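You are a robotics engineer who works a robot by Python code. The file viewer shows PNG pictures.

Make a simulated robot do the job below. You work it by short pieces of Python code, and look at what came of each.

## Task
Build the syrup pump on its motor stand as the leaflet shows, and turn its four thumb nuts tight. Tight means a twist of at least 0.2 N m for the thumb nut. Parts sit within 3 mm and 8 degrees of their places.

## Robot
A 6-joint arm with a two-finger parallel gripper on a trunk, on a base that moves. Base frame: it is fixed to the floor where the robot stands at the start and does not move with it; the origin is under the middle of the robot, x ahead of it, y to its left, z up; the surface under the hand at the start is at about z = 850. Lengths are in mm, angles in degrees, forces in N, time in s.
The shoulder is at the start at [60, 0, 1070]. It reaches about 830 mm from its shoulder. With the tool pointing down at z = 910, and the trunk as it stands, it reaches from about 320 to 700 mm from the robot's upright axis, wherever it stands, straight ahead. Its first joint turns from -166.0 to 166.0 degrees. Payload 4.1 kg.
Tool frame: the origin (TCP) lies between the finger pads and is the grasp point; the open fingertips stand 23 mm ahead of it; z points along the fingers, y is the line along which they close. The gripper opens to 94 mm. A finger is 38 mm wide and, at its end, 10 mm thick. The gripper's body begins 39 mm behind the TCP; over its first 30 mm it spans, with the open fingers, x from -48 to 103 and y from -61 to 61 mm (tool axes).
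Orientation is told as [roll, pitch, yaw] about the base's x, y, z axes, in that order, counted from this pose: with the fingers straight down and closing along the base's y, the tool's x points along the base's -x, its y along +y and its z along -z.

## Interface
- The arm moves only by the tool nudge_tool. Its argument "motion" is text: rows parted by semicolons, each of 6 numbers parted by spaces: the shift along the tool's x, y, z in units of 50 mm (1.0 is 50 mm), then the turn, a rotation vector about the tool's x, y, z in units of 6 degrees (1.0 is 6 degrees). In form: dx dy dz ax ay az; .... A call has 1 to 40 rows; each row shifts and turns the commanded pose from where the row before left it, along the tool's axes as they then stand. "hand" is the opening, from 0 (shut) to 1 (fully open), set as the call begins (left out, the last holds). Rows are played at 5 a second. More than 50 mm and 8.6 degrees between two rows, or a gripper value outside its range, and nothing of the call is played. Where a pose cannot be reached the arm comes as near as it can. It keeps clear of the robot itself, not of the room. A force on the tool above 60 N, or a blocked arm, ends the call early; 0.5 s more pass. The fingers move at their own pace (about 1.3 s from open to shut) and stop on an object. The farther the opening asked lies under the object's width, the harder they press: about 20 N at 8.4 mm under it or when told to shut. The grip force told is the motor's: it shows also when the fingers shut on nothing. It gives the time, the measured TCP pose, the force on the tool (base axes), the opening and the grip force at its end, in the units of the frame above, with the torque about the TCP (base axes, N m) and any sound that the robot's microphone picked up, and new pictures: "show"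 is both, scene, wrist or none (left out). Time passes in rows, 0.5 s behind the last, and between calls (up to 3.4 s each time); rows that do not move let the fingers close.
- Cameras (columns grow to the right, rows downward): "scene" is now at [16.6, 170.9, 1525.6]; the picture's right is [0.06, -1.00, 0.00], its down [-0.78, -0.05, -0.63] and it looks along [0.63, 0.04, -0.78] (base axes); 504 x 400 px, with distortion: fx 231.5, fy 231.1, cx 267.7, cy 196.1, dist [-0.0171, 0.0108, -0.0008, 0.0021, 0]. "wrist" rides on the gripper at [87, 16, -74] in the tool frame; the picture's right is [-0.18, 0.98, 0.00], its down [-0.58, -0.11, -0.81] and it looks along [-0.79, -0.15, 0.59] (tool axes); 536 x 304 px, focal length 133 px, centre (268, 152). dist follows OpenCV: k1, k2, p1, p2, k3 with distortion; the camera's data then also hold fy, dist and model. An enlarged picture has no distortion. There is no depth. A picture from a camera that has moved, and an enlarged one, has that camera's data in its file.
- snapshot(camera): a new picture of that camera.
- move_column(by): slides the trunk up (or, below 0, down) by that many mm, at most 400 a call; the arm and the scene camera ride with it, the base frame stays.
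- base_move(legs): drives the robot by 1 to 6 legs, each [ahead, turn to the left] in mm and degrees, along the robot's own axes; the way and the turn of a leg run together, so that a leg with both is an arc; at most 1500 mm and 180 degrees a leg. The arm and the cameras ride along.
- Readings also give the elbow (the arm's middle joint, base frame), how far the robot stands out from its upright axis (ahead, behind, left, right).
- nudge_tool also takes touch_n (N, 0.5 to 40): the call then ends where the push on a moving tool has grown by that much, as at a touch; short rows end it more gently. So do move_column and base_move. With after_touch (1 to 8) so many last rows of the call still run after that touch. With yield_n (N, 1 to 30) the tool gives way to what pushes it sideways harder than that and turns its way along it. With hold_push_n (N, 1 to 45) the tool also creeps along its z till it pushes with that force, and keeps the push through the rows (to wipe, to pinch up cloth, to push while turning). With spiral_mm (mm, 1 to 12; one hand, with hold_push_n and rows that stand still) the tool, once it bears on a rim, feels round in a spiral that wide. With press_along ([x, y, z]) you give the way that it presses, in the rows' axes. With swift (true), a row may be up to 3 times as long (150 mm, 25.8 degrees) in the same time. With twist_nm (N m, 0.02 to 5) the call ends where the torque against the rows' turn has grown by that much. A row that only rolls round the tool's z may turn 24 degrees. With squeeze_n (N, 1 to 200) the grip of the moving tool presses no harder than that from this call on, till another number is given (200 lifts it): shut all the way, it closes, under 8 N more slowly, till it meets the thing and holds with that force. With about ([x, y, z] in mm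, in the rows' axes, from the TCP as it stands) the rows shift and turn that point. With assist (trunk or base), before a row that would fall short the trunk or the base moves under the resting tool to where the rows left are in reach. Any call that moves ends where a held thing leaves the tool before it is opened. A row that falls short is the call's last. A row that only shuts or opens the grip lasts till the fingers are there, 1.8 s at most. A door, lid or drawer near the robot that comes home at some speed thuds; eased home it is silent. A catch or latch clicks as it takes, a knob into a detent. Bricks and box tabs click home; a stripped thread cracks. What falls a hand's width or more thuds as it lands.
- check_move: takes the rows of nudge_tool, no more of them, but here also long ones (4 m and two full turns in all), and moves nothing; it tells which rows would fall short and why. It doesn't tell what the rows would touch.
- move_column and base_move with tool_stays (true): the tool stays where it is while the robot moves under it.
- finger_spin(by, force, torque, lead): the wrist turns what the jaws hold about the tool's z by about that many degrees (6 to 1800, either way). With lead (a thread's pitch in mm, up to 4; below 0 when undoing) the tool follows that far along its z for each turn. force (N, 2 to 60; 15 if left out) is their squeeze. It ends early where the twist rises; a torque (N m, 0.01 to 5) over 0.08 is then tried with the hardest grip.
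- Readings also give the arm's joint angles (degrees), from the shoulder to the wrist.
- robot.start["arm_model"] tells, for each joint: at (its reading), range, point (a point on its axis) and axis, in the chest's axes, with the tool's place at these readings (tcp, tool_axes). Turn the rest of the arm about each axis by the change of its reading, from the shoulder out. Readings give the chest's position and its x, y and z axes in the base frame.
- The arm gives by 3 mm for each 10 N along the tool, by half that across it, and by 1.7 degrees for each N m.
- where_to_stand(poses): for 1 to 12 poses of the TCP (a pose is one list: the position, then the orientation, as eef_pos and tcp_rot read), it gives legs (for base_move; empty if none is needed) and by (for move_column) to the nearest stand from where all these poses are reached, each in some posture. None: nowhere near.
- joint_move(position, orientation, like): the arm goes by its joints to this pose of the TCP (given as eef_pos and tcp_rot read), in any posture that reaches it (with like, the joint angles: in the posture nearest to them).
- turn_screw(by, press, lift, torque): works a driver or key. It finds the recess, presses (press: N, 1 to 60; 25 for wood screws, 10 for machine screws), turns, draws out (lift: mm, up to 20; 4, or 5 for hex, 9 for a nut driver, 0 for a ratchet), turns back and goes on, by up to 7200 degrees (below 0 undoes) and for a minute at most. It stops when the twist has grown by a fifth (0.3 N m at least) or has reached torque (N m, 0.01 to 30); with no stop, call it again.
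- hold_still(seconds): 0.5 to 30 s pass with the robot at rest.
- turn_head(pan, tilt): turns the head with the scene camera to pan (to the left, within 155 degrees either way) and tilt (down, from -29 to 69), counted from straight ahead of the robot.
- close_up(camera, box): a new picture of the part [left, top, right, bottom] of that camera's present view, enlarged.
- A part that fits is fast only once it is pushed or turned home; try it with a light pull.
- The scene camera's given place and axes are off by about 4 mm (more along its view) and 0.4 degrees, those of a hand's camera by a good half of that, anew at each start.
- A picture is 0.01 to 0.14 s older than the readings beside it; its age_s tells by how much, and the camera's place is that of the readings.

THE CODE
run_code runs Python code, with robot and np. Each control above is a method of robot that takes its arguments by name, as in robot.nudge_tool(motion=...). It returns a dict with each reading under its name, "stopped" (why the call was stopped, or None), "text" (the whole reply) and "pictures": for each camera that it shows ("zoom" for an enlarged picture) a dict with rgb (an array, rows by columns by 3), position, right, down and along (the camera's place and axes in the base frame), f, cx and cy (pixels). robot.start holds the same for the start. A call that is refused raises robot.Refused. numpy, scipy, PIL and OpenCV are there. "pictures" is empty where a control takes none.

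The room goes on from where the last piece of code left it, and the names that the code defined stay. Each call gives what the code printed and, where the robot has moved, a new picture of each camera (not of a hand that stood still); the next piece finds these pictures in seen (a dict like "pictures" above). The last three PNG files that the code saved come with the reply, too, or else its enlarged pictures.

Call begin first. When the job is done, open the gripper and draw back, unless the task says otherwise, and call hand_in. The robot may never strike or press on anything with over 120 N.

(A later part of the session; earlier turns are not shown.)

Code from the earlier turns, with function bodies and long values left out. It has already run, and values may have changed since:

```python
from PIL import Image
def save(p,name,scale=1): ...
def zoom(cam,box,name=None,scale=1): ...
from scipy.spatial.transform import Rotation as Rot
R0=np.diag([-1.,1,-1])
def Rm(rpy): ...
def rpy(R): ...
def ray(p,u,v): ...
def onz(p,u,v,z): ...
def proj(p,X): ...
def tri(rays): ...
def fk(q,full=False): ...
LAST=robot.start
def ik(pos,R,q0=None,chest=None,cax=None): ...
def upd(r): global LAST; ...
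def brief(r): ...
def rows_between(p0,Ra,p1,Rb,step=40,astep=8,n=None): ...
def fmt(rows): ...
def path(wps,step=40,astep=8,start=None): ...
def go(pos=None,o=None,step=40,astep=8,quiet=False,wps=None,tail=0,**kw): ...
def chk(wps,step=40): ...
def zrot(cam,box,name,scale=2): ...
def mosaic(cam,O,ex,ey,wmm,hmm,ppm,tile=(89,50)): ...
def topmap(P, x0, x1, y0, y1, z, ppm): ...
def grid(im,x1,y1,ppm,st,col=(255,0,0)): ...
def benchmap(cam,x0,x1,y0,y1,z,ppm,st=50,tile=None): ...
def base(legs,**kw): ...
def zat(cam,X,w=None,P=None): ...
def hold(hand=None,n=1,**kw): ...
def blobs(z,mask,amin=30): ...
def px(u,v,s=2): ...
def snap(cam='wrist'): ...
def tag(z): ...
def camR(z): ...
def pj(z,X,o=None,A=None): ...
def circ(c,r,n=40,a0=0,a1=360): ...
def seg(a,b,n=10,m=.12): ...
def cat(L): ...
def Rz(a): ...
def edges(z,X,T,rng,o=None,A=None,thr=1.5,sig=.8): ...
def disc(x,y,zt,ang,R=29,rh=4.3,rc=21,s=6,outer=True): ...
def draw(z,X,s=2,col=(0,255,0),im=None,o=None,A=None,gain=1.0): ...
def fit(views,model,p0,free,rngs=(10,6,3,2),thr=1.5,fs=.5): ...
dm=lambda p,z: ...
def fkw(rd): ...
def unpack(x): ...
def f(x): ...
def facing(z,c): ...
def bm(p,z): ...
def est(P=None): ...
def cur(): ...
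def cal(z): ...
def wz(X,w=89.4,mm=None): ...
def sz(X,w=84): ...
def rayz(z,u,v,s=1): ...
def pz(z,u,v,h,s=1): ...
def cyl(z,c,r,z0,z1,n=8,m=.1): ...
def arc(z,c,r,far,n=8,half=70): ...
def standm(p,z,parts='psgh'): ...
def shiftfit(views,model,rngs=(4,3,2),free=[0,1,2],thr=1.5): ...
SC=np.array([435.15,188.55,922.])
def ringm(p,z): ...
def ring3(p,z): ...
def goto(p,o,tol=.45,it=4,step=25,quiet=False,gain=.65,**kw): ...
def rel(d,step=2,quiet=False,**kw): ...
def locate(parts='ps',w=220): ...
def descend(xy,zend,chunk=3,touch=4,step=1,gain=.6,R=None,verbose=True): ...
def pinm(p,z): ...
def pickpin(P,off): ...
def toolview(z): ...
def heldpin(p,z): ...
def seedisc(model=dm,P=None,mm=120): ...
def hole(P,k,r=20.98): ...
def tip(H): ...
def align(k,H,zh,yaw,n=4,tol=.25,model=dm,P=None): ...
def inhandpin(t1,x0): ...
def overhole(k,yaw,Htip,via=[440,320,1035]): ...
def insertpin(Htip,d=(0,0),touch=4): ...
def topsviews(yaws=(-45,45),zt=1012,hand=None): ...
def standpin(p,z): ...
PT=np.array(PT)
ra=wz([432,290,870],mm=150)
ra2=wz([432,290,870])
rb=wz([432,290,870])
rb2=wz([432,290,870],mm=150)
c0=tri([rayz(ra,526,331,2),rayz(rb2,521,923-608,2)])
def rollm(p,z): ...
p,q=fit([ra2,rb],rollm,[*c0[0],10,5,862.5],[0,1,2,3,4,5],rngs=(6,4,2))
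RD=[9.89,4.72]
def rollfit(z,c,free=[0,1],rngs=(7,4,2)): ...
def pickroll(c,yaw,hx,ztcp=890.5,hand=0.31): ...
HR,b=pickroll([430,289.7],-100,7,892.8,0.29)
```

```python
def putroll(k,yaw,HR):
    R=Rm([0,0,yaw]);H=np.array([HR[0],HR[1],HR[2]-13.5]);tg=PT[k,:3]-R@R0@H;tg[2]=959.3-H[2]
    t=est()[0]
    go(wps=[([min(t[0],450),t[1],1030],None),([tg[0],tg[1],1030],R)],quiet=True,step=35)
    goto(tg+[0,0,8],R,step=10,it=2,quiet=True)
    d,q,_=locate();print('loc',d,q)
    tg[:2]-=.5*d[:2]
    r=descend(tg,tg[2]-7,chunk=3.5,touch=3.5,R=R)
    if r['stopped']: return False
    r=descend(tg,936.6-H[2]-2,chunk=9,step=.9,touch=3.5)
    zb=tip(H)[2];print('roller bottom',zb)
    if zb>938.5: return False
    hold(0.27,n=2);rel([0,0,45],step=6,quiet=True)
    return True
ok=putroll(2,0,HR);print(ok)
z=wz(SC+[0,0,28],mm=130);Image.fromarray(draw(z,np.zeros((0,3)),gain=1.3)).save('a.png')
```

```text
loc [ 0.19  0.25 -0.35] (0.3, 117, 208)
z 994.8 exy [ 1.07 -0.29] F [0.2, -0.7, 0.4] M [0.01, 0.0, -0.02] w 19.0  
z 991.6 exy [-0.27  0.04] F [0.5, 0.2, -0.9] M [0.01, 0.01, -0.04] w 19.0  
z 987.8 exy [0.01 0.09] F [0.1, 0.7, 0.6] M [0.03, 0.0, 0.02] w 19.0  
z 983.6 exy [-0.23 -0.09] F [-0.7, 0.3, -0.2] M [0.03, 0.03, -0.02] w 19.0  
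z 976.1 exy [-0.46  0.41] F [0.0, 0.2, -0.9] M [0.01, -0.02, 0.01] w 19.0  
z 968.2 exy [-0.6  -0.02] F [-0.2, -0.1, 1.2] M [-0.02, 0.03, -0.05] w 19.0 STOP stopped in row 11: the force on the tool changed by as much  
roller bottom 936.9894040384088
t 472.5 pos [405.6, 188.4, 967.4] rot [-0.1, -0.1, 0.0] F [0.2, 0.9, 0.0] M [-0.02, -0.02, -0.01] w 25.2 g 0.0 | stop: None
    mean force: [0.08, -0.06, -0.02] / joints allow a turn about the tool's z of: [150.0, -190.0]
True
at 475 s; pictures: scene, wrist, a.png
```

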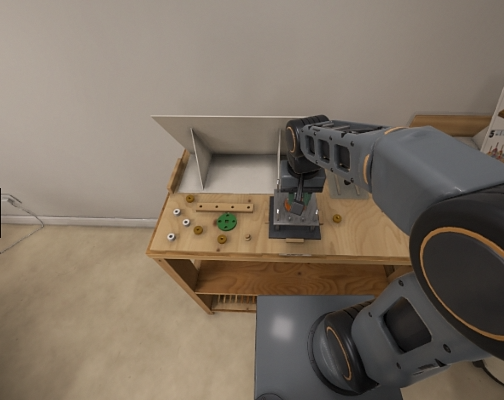

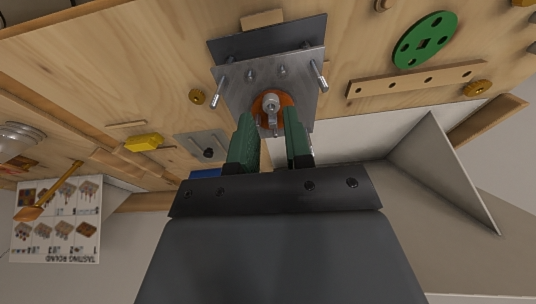

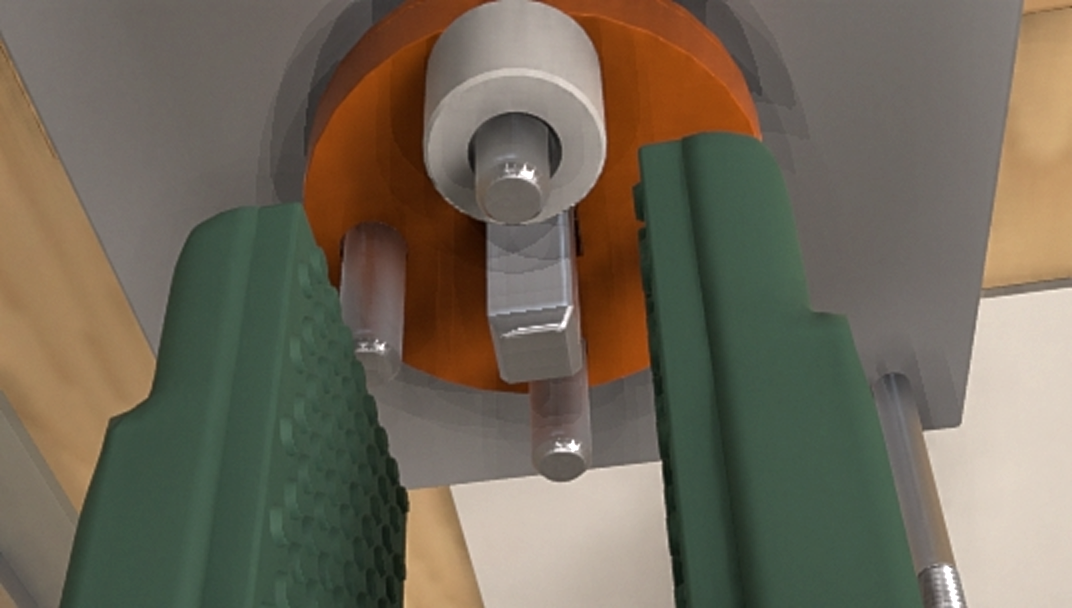

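```python
go(wps=[([410,200,1030],None),([415,520,1020],[0,0,0]),([415,525,975],[0,0,0])],quiet=True,step=40,tail=1,hand=0.5)
RL=[];ims=[]
for c in ([445,553],[408,512],[360,546]):
    z=wz([*c,870]);p,q,X=rollfit(z,[*c,875.5],rngs=(16,10,6,3,2));print(p,q);RL.append(p);ims.append(draw(z,X,1))
HR,b=pickroll(RL[0],0,-10.5)
Image.fromarray(np.hstack(ims)).save('a.png');Image.fromarray(b).save('b.png')
```

```text
[444.37 549.66 875.5 ] (0.29, 58, 70)
[406.63 511.45 875.5 ] (0.4, 52, 70)
[358.49 544.55 875.5 ] (0.23, 44, 70)
roller [444.24 550.19 875.5 ] (0.42, 48, 70)
t 484.5 pos [455.2, 551.0, 890.5] rot [0.0, -0.1, -0.1] F [-0.1, -0.5, -0.5] M [-0.01, 0.02, 0.0] w 19.0 g 14.2 | stop: None
    mean force: [0.06, -0.02, 0.19] / joints allow a turn about the tool's z of: [120.0, -220.0]
grip at [454.84 550.22 890.33] [454.61 550.83 890.36]
in hand [ -9.68   0.08 -14.84] (0.28, 50, 70) [ -9.94   0.09 -14.52] (0.15, 57, 70)
at 486 s; pictures: scene, wrist, a.png, b.png
```

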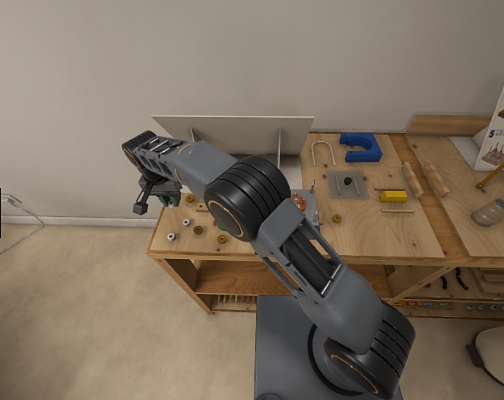

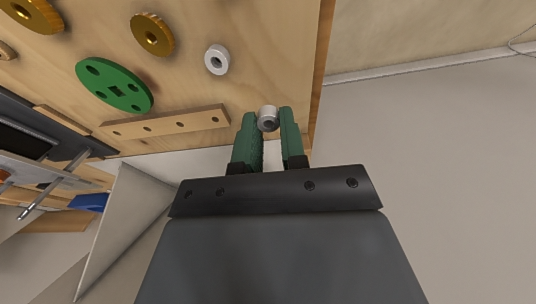

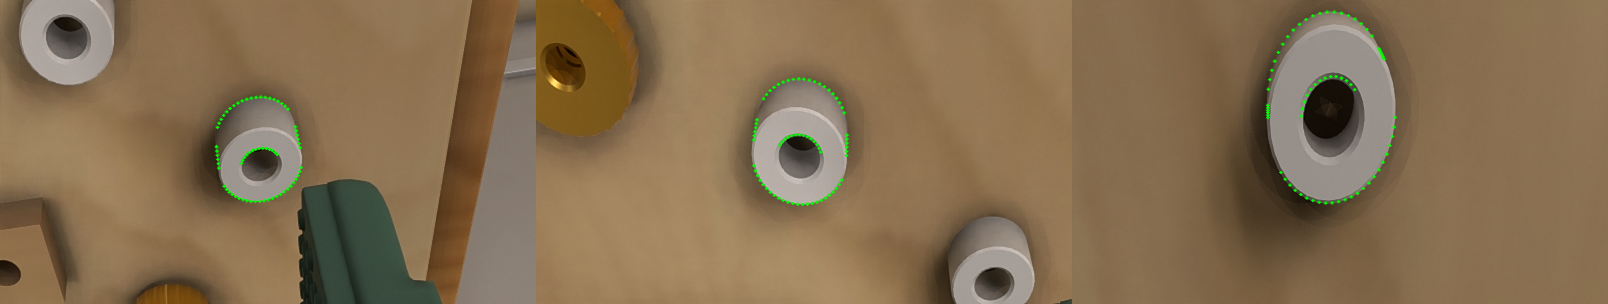

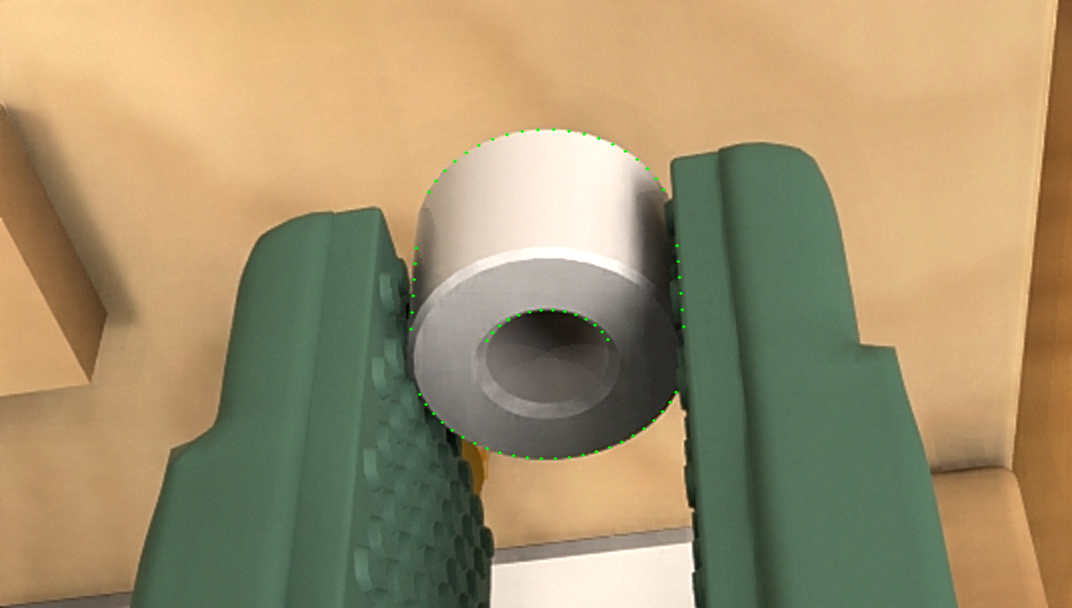

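```python
HR[0]=-9.85
ok=putroll(0,0,HR);print(ok)
if ok:
    z=wz(SC+[0,0,28],mm=130);a=draw(z,np.zeros((0,3)),gain=1.3)
    go(wps=[([455,200,1030],None),([418,511,1020],[0,0,0])],quiet=True,step=40)
    HR,b=pickroll(RL[1],0,-11.5);Image.fromarray(np.vstack([a,b])).save('a.png')
```

```text
loc [ 0.54  0.01 -0.06] (0.17, 85, 208)
z 992.0 exy [ 0.06 -0.76] F [0.0, -0.2, -0.5] M [0.0, 0.0, 0.03] w 19.0  
z 988.8 exy [-0.16  0.22] F [0.2, -0.2, -0.1] M [0.03, 0.01, -0.01] w 19.0  
z 984.6 exy [-0.12 -0.08] F [-0.5, 0.9, -0.3] M [-0.04, 0.0, -0.01] w 19.0  
z 980.6 exy [-0.21  0.83] F [-0.1, 0.7, 0.4] M [-0.03, -0.01, 0.01] w 19.0  
z 972.5 exy [0.47 0.38] F [0.6, -0.1, -0.6] M [-0.01, 0.01, 0.0] w 19.0  
z 964.6 exy [-0.22 -0.27] F [0.3, -0.1, 3.8] M [-0.03, 0.01, 0.0] w 19.0  
z 964.6 exy [ 0.09 -0.18] F [-0.4, 0.0, 5.7] M [-0.01, 0.11, -0.03] w 19.0  
z 963.9 exy [0.49 0.83] F [-0.1, 0.2, 0.2] M [0.0, -0.01, 0.01] w 19.0 STOP stopped in row 2: the force on the tool changed by as much a 
roller bottom 935.5276100479077
t 503.7 pos [465.2, 188.6, 963.2] rot [0.2, -0.1, 0.0] F [-0.2, -0.8, 0.1] M [0.03, 0.01, 0.0] w 25.3 g 0.0 | stop: None
    mean force: [-0.08, 0.01, 0.28] / joints allow a turn about the tool's z of: [150.0, -180.0]
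True
roller [406.97 511.7  875.5 ] (0.26, 50, 70)
t 515.7 pos [419.3, 510.2, 889.4] rot [-0.1, 0.3, 0.3] F [0.0, 0.3, -0.2] M [-0.01, -0.01, -0.01] w 18.9 g 14.1 | stop: None
    mean force: [-0.04, -0.09, 0.09] / joints allow a turn about the tool's z of: [120.0, -220.0]
grip at [418.58 511.27 889.27] [418.51 511.09 889.97]
in hand [-11.55   0.15 -14.12] (0.38, 53, 70) [-11.21   0.12 -14.5 ] (0.15, 55, 70)
at 517 s; pictures: scene, wrist, a.png
```

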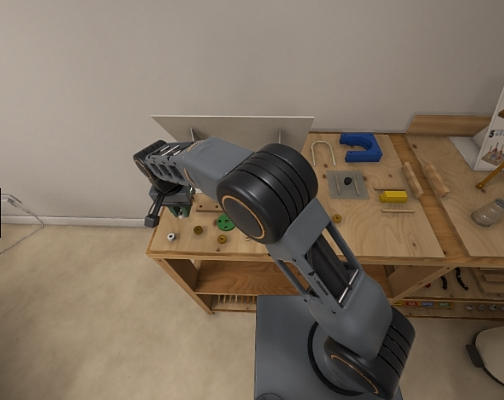

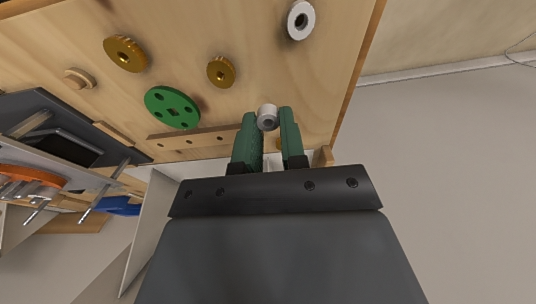

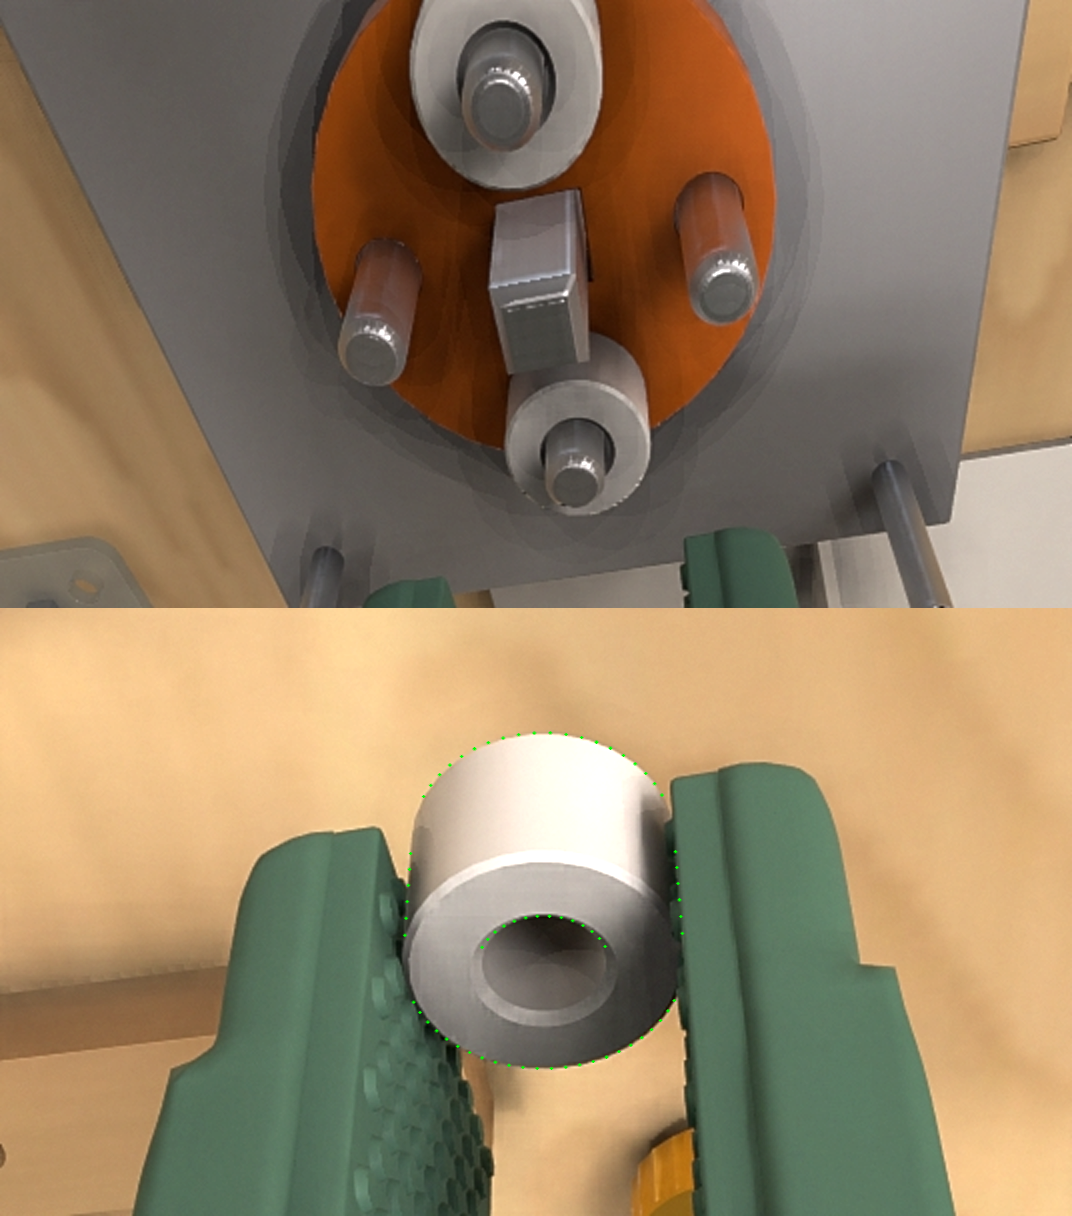

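```python
def descend(xy,zend,chunk=3,touch=4,step=1,gain=.6,R=None,verbose=True):
    while True:
        t,Rt=est();dz=max(zend-t[2],-chunk);e=np.array(xy[:2])-t[:2]
        Rn=Rt
        if R is not None:
            dv=Rot.from_matrix(R@Rt.T).as_rotvec()
            if np.degrees(np.linalg.norm(dv))>.3: Rn=Rot.from_rotvec(dv*.6).as_matrix()@Rt
        f0=LAST['wrist_force'][2]
        r=upd(robot.nudge_tool(motion=fmt(path([(t+np.r_[gain*e,dz],Rn)],step)),touch_n=touch))
        t,Rt=est()
        if not r['stopped'] and r['wrist_force'][2]>max(2.5,touch*.7): r['stopped']='bearing with %.1f N'%r['wrist_force'][2]
        if verbose or r['stopped']: print('z %.1f'%t[2],'exy',t[:2]-np.array(xy[:2]),'F',r['wrist_force'],'M',r['moment'],'w',r['gripper_width'],('STOP '+r['stopped'][:60]) if r['stopped'] else '',r.get('sound',''))
        if r['stopped'] or t[2]<zend+.6: return r
HR[0]=-11.45
ok=putroll(1,90,HR);print(ok)
if ok:
    z=wz(SC+[0,0,28],mm=130);a=draw(z,np.zeros((0,3)),gain=1.3)
    go(wps=[([435,220,1030],None),([370,544,1020],[0,0,0])],quiet=True,step=40)
    HR,b=pickroll(RL[2],0,-11.5);Image.fromarray(np.vstack([a,b])).save('a.png')
```

```text
loc [0.04 0.49 0.17] (0.16, 86, 208)
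z 991.1 exy [0.7  0.34] F [0.1, 1.0, -0.2] M [0.0, -0.02, 0.01] w 18.9  
z 988.2 exy [0.59 0.91] F [-0.3, -0.1, -0.1] M [-0.03, 0.0, -0.04] w 18.9  
z 984.7 exy [-0.59 -0.29] F [-0.2, -0.4, -0.4] M [-0.02, -0.01, 0.0] w 18.9  
z 980.9 exy [0.59 0.17] F [0.4, 0.3, -0.9] M [0.02, -0.03, 0.01] w 18.9  
z 979.6 exy [-0.28 -0.22] F [0.1, 0.9, 0.0] M [-0.01, 0.02, 0.01] w 18.9  
z 970.8 exy [-0.16  0.16] F [0.4, -0.5, -0.6] M [0.03, -0.01, 0.01] w 18.9  
z 965.0 exy [ 0.13 -0.08] F [-0.5, -0.5, 0.3] M [-0.03, -0.03, -0.04] w 18.9 STOP stopped in row 10: the force on the tool changed by as much  
roller bottom 937.390335983195
t 533.4 pos [436.1, 219.9, 964.6] rot [0.1, 0.3, 89.8] F [-0.5, 0.4, 0.4] M [0.0, 0.05, 0.0] w 25.0 g 0.2 | stop: None
    mean force: [-0.31, -0.14, 0.39] / joints allow a turn about the tool's z of: [240.0, -100.0]
True
roller [358.26 544.59 875.5 ] (0.25, 45, 70)
t 546.1 pos [368.3, 543.6, 890.2] rot [0.1, 0.0, 0.2] F [-0.1, 0.1, 1.3] M [-0.04, 0.02, 0.03] w 19.0 g 13.8 | stop: None
    mean force: [-0.16, 0.06, 0.2] / joints allow a turn about the tool's z of: [110.0, -230.0]
grip at [369.97 544.86 889.94] [369.17 544.55 889.87]
in hand [-10.73   0.12 -14.4 ] (0.29, 50, 70) [-10.56   0.08 -14.61] (0.17, 52, 70)
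at 548 s; pictures: scene, wrist, a.png
```

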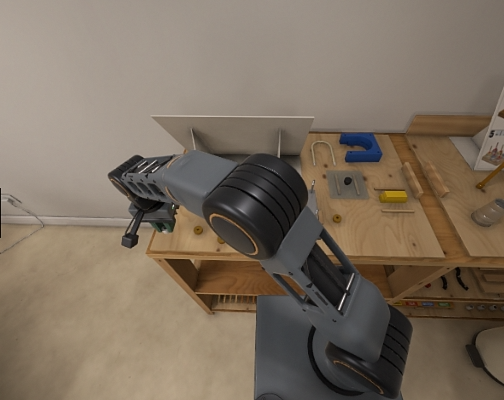

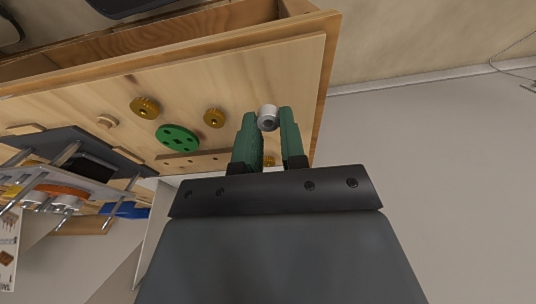

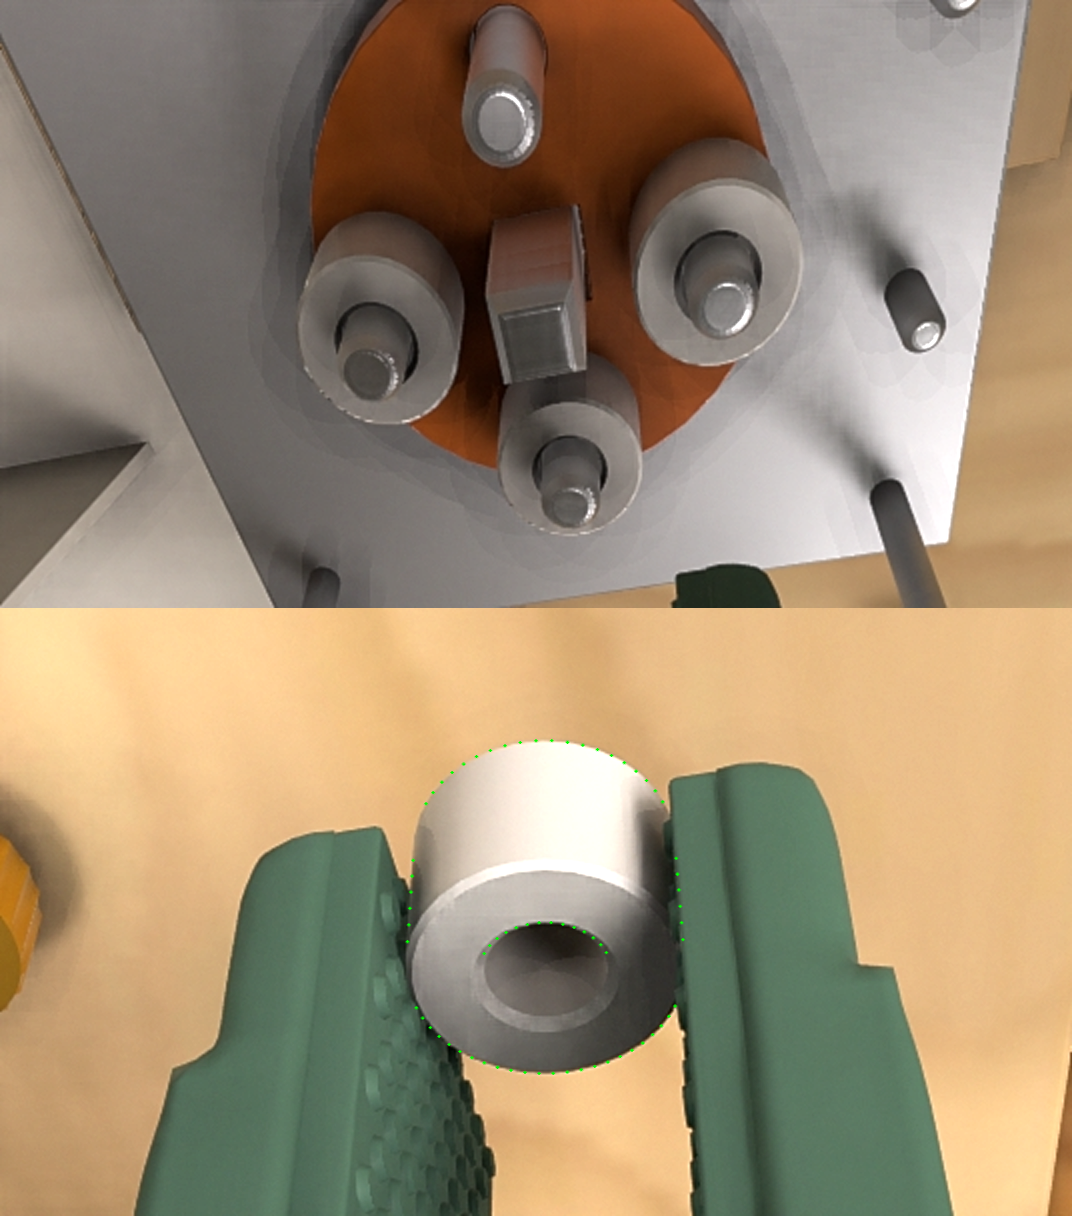

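```python
ok=putroll(3,-90,HR);print(ok)
if ok:
    PV=topsviews(hand=0.7,zt=1014)
    def toppin(p,z):
        x,y,zt=p;return cat([cyl(z,[x,y],4,952,zt-1.5,6),arc(z,[x,y,zt],3.0,True,12,70)])
    ims=[draw(z,np.zeros((0,3)),gain=1.3) for z in PV];PT2=[]
    for k in range(4):
        p,q=fit(PV,toppin,[PT[k,0],PT[k,1],959.3],[0,1,2],rngs=(5,3,2));p2,q2=fit(PV,toppin,[p[0],p[1],959.3],[0,1],rngs=(3,2));print(k,p,q,p2,p2[:2]-SC[:2]);PT2.append(p2)
        pr,qr=fit(PV,lambda p,z:cat([arc(z,p,9.89,True,24,75),circ(p,4.9,16)]),[p2[0],p2[1],950.3],[0,1,2],rngs=(5,3,2));print('   roller top',pr,qr)
        ims=[draw(z,toppin(p2,z)[0],im=im) for z,im in zip(PV,ims)]
    PT2=np.array(PT2);Image.fromarray(np.vstack(ims)).save('a.png')
```

```text
loc [-0.05 -0.03 -0.04] (0.19, 80, 208)
z 991.9 exy [-0.13 -0.01] F [0.5, 0.8, -1.1] M [-0.03, -0.01, 0.0] w 19.0  
z 988.5 exy [-0.54 -0.24] F [-0.6, 0.6, 0.4] M [0.01, -0.03, -0.01] w 19.0  
z 983.9 exy [0.68 0.41] F [-0.1, 0.3, -0.3] M [0.03, -0.01, 0.01] w 19.0  
z 981.3 exy [-0.07 -0.43] F [0.7, -0.4, 0.2] M [0.04, -0.01, 0.01] w 19.0  
z 979.5 exy [ 0.   -0.29] F [-0.1, -1.3, -0.2] M [-0.01, -0.03, -0.01] w 19.0  
z 970.3 exy [-0.21 -0.98] F [0.5, 0.4, -0.1] M [0.02, 0.0, 0.03] w 19.0  
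z 964.6 exy [-0.29  0.45] F [-0.3, 0.8, 0.1] M [-0.01, -0.03, 0.02] w 19.0 STOP stopped in row 9: the force on the tool changed by as much a 
roller bottom 936.6988009059471
t 563.6 pos [433.8, 158.2, 963.5] rot [0.2, -0.1, -90.0] F [0.7, 0.0, -0.3] M [-0.01, -0.01, 0.0] w 24.9 g 0.0 | stop: None
    mean force: [0.2, 0.08, 0.48] / joints allow a turn about the tool's z of: [70.0, -270.0]
True
[ 0.28 -0.21 -0.12] (0.13, 122, 208)
[0.54 0.21 0.56] (0.2, 127, 208)
0 [455.56 188.85 958.97] (0.21, 29, 48) [455.36 188.74 959.3 ] [20.21  0.19]
   roller top [455.6  189.31 950.7 ] (0.21, 61, 80)
1 [435.22 210.31 959.15] (0.22, 30, 48) [435.19 210.33 959.3 ] [ 0.04 21.78]
   roller top [435.21 209.83 950.76] (0.39, 53, 80)
2 [413.63 189.52 958.88] (0.32, 31, 48) [413.62 189.6  959.3 ] [-21.53   1.05]
   roller top [413.69 189.78 950.62] (0.28, 48, 80)
3 [434.33 168.08 959.06] (0.21, 39, 48) [434.19 168.03 959.3 ] [ -0.96 -20.52]
   roller top [434.34 168.41 950.6 ] (0.19, 53, 80)
at 570 s; pictures: scene, wrist, a.png
```

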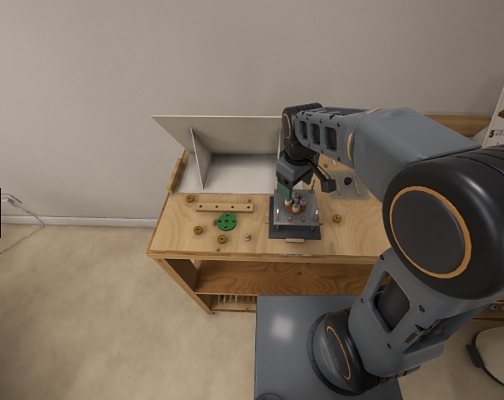

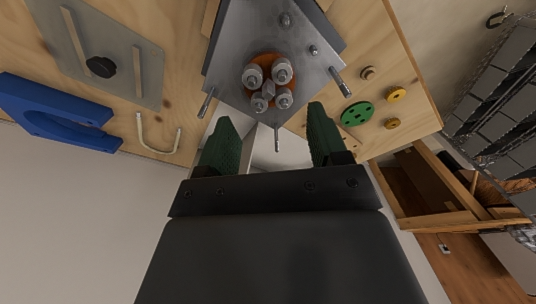

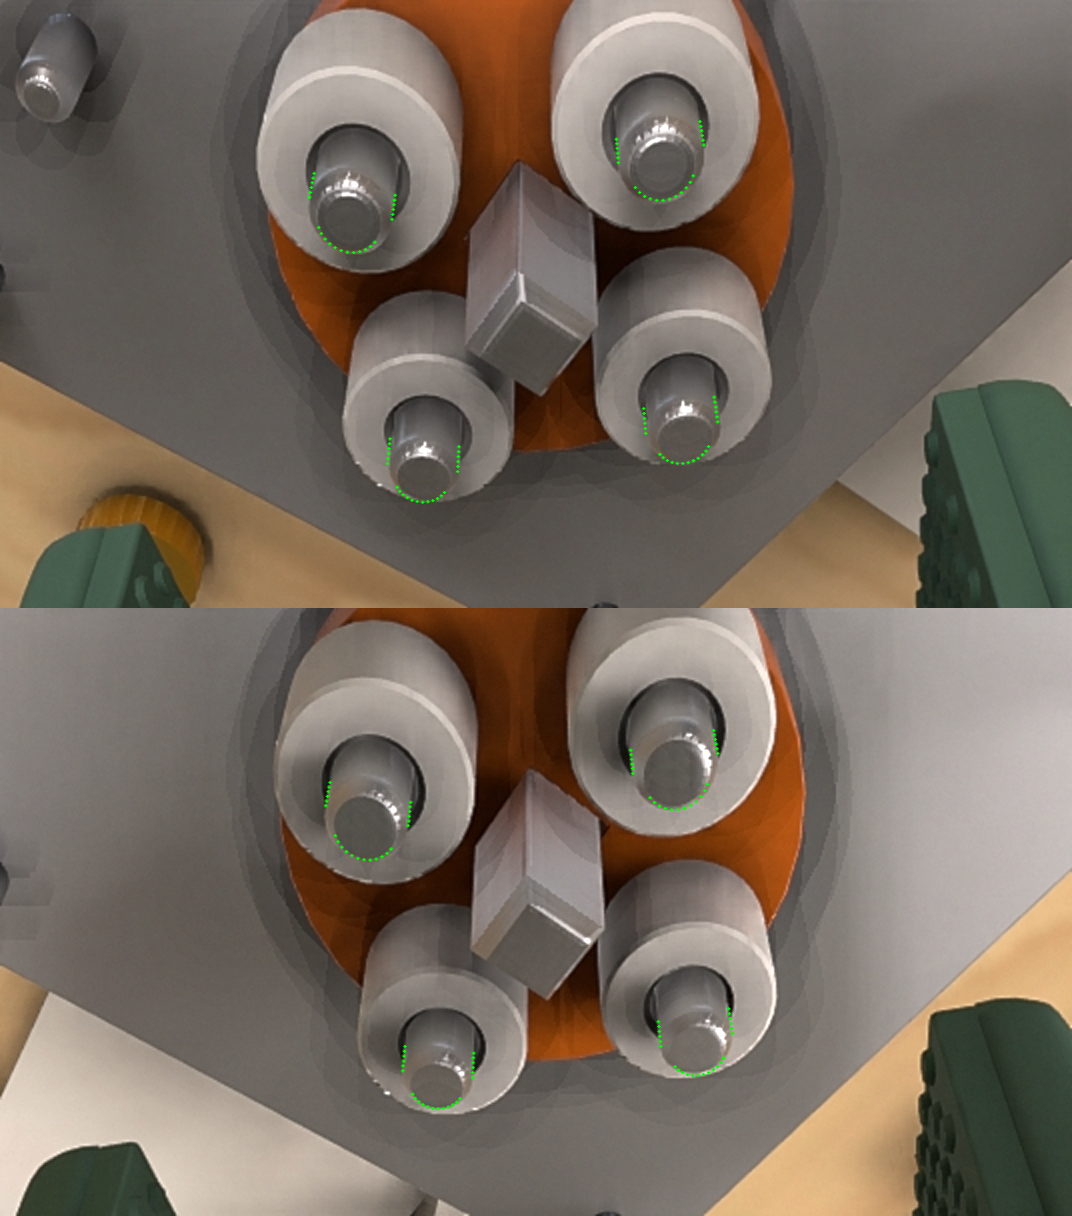

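```python
go(wps=[([435,200,1030],[0,0,0]),([410,390,1020],[0,0,-50]),([410,390,935],[0,0,-50])],quiet=True,step=35,hand=0.76,tail=1)
g1=wz([412,390,868],mm=115)
go([410,390,930],[0,0,0],quiet=True,tail=1);g2=wz([412,390,868],mm=115)
p,q=fit([g1,g2],dm,[411.5,390,870,0,29.24,4.65,21,6],[0,1,2,3],rngs=(14,10,6,3));p,q=fit([g1,g2],dm,p,list(range(8)),rngs=(4,3,2));print(p,q);GD=p.copy()
Image.fromarray(np.vstack([draw(z,dm(p,z)[0],gain=1.4) for z in (g1,g2)])).save('a.png')
```

```text
[413.75 390.55 868.55  -0.18  29.61   4.61  21.2    5.65] (0.34, 292, 344)
at 576 s; pictures: scene, wrist, a.png
```

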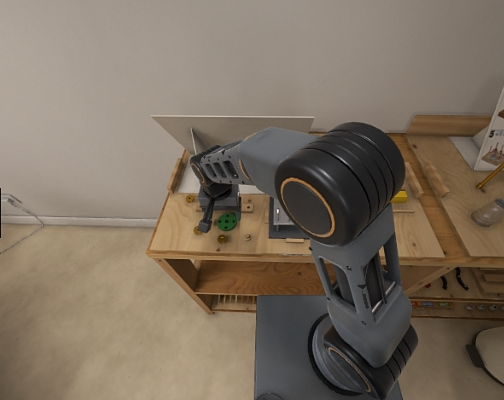

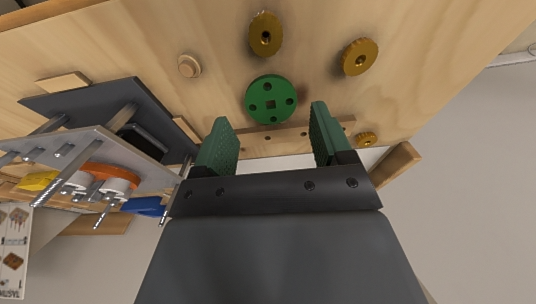

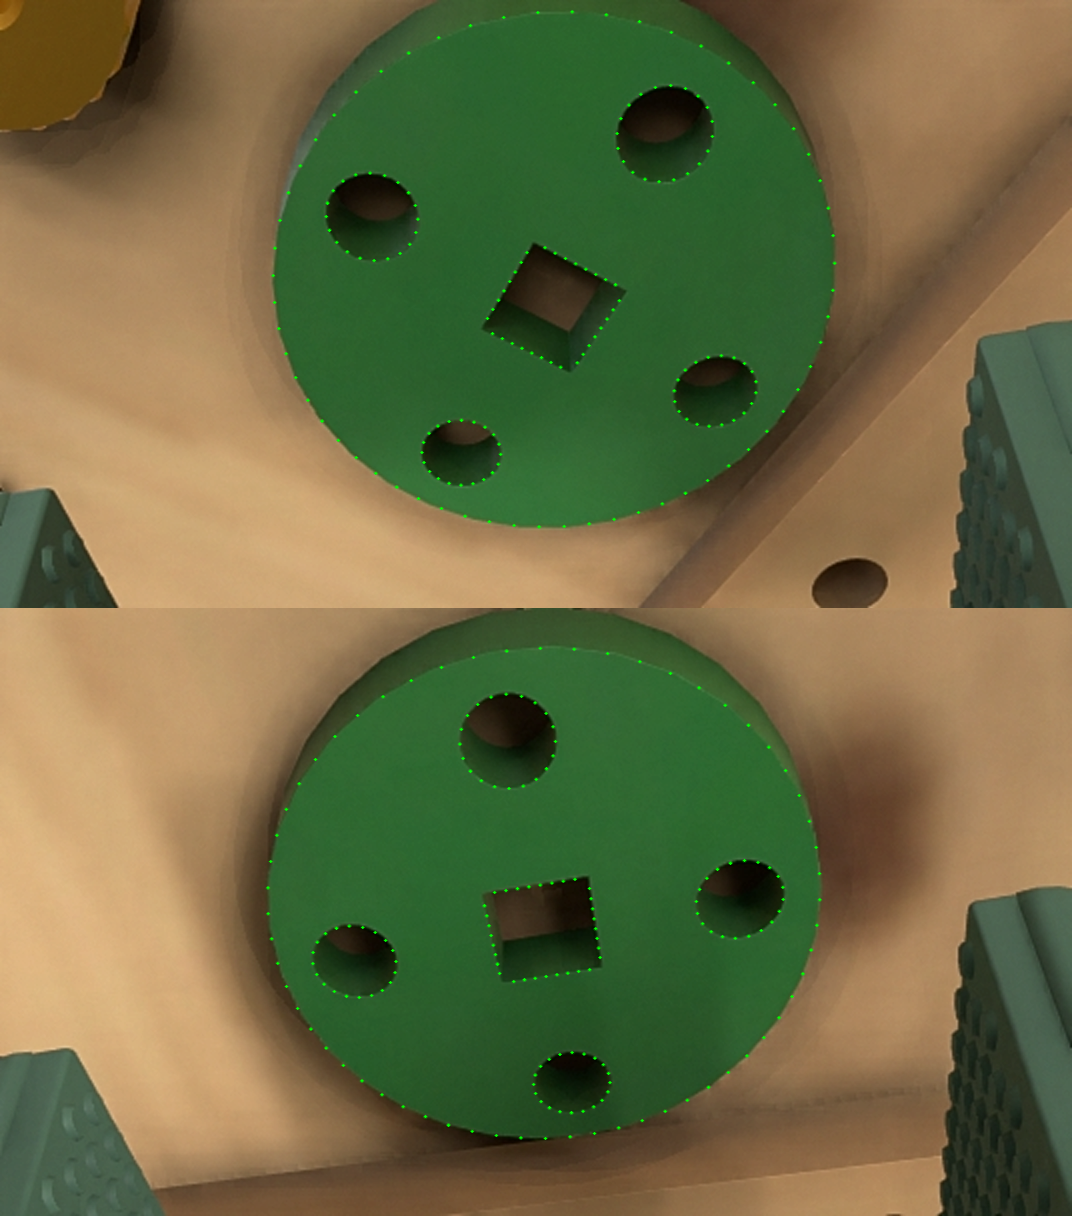

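```python
DG=[29.3,4.56,20.98,5.59]
p,q=fit([g2],dm,[412.8,390.5,870,0]+DG,[0,1,3],rngs=(6,3,2));print(p,q)
descend(p,887.3,chunk=11,step=2.5,verbose=False)
t0=est()[0];r=hold(0,squeeze_n=20,n=2);t1=est()[0];print(t0,t1)
rel([0,0,50],step=10)
tv=toolview(wz(est()[0]+[0,0,-17],mm=115))
p,q=fit([tv],dm,[0,0,870-t1[2],0]+DG,[0,1,2,3],rngs=(8,5,3,2));print(p,q);HG=p.copy()
Image.fromarray(draw(tv,dm(p,0)[0],gain=1.4)).save('a.png')
```

```text
[412.68 390.75 870.    -0.19  29.3    4.56  20.98   5.59] (0.15, 158, 172)
t 582.2 pos [413.4, 390.3, 886.4] rot [0.1, 0.3, 0.1] F [-0.5, -0.1, 0.7] M [-0.01, 0.0, -0.03] w 57.7 g 19.8 | stop: None
    mean force: [0.08, -0.01, 0.07] / joints allow a turn about the tool's z of: [130.0, -210.0]
[412.76 391.14 886.71] [412.71 390.59 886.4 ]
now [412.78 391.32 937.21] [0.06 0.2  0.13] F [-0.4, 0.3, -0.5] M [0.02, 0.01, 0.03] w 57.7 
[  0.17   0.11 -16.63  -0.29  29.3    4.56  20.98   5.59] (0.33, 133, 172)
at 584 s; pictures: scene, wrist, a.png
```

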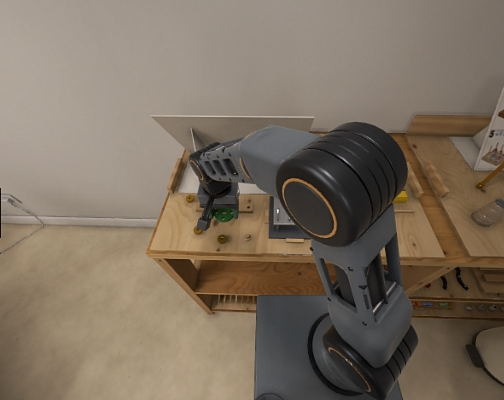

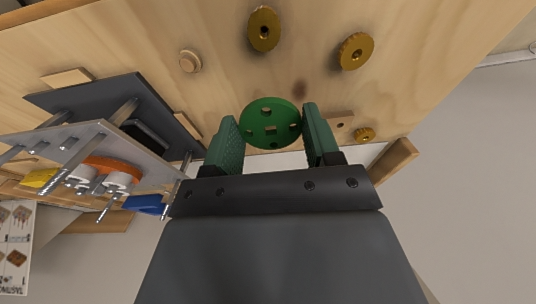

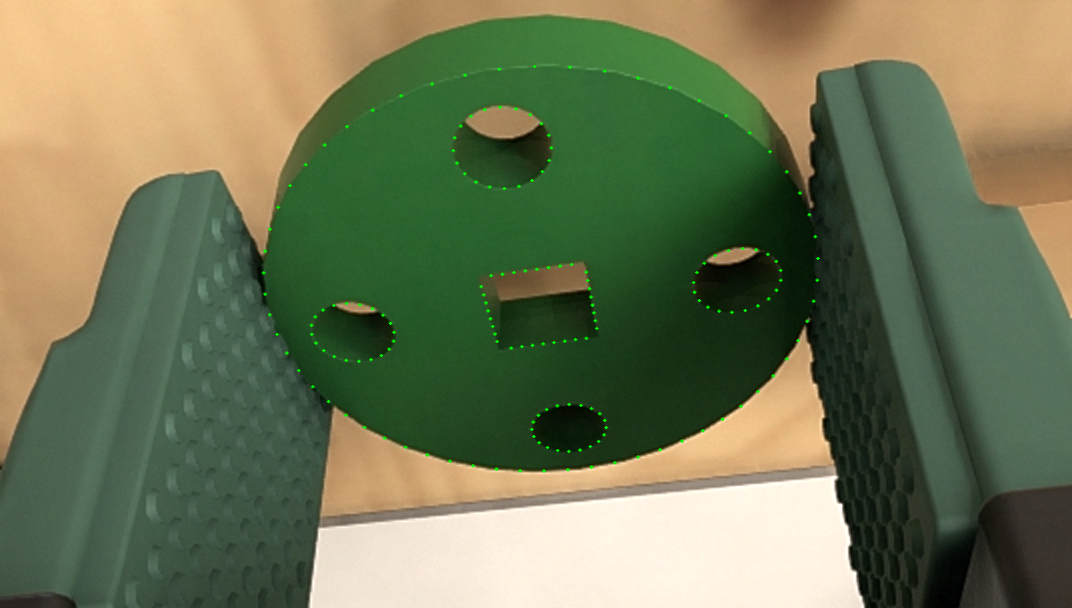

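```python
R=Rm([0,0,-1.2-HG[3]]);tg=np.array([434.85,188.85,0])-R@R0@HG[:3]
go(wps=[([412,380,1030],None),([tg[0],tg[1],1030],R)],quiet=True,step=30)
goto([tg[0],tg[1],994],R,step=10,it=2)
d,q,z=locate();print(d,q);tg[:2]-=.5*d[:2]
r=descend(tg,986,chunk=2.7,R=R)
d,q,z=locate();print(d,q)
r=descend(tg,973,chunk=3,R=R,step=.6,touch=4)
z2=wz(est()[0]+[0,0,-19],mm=120);Image.fromarray(draw(z2,np.zeros((0,3)),gain=1.4)).save('a.png')
```

```text
at [434.5  188.82 994.38] [ 0.09 -0.21 -1.15] err [-0.18  0.07  0.38] tries 1 F [-0.4, -0.2, 0.1] w 57.7
[ 0.55 -0.06  0.01] (0.37, 96, 208)
z 991.8 exy [ 0.34 -0.11] F [-0.4, -0.2, -0.3] M [-0.02, 0.0, -0.02] w 57.7  
z 989.4 exy [0.24 0.38] F [-0.5, 0.0, -0.4] M [0.0, 0.03, -0.01] w 57.7  
z 987.0 exy [-0.3  -0.45] F [0.0, 0.1, -0.6] M [0.01, 0.01, 0.03] w 57.7  
z 985.4 exy [-0.2  0.6] F [0.4, 0.3, -0.6] M [0.0, 0.01, 0.04] w 57.7  
[ 0.42 -0.17 -0.23] (0.3, 73, 208)
z 983.4 exy [-0.3 -0.5] F [0.7, -0.1, -0.1] M [0.0, -0.02, 0.01] w 57.7  
z 980.5 exy [-0.1 -0.9] F [0.5, 1.0, -0.4] M [0.02, 0.01, 0.02] w 57.7  
z 976.5 exy [-0.13 -0.84] F [0.2, -0.4, 0.5] M [-0.01, -0.01, 0.0] w 57.7  
z 975.8 exy [-0.73 -0.41] F [0.5, 0.0, 1.0] M [-0.01, 0.01, 0.04] w 57.7 STOP stopped in row 6: the force on the tool changed by as much a
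at 598 s; pictures: scene, wrist, a.png
```

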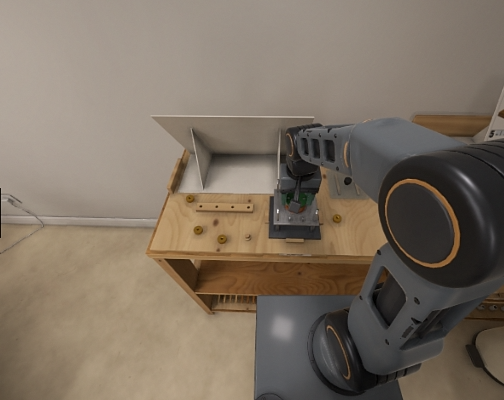

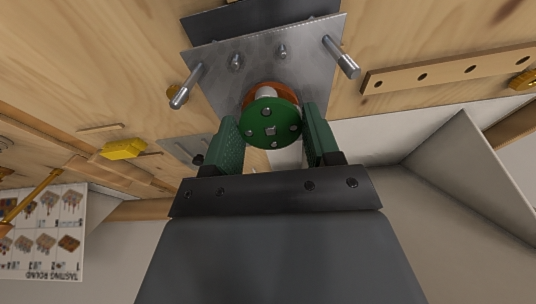

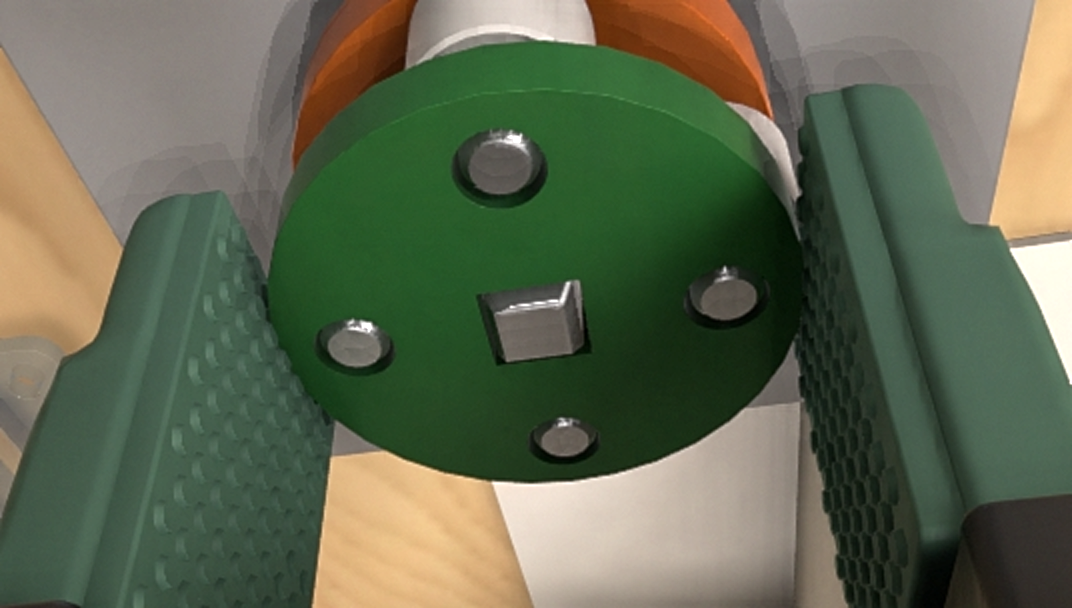

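```python
hold(0.72,n=2);rel([0,0,45],step=8)
pm,p,p2,q,z=seedisc(dm,np.r_[434.8,188.6,958.7,-1.2,DG]);print(p2,q)
wps=[([450,100,1030],[0,0,0]),([620,-40,1010],[0,0,0]),([690,-70,975],[0,0,0])];chk(wps)
go(wps=wps,step=35,tail=1,hand=0.9)
H1=wz([741,-82,885],mm=260);s=sz([741,-82,885],w=100)
Image.fromarray(draw(H1,np.zeros((0,3)),gain=1.6)).save('a.png');save(s,'b.png',2)
```

```text
t 598.6 pos [433.7, 187.1, 976.2] rot [0.1, 0.1, -0.6] F [0.9, 0.0, -1.0] M [-0.01, -0.02, 0.01] w 67.6 g 0.0 | stop: None
    mean force: [-0.09, 0.18, 0.32] / joints allow a turn about the tool's z of: [150.0, -180.0]
now [ 434.31  189.5  1020.82] [ 0.16  0.   -0.66] F [-0.5, -0.1, 0.2] M [-0.01, -0.01, -0.01] w 67.6 
[433.97 189.17 958.6   -0.98  29.3    4.56  20.98   5.59] (0.19, 135, 172)
every row is in reach
t 603.3 pos [688.6, -72.8, 976.3] rot [-0.2, 0.1, -0.1] F [-0.4, 1.0, 0.1] M [0.0, 0.0, -0.01] w 85.0 g 0.0 | stop: None
    joints allow a turn about the tool's z of: [180.0, -150.0]
at 603 s; pictures: scene, wrist, a.png, b.png
```

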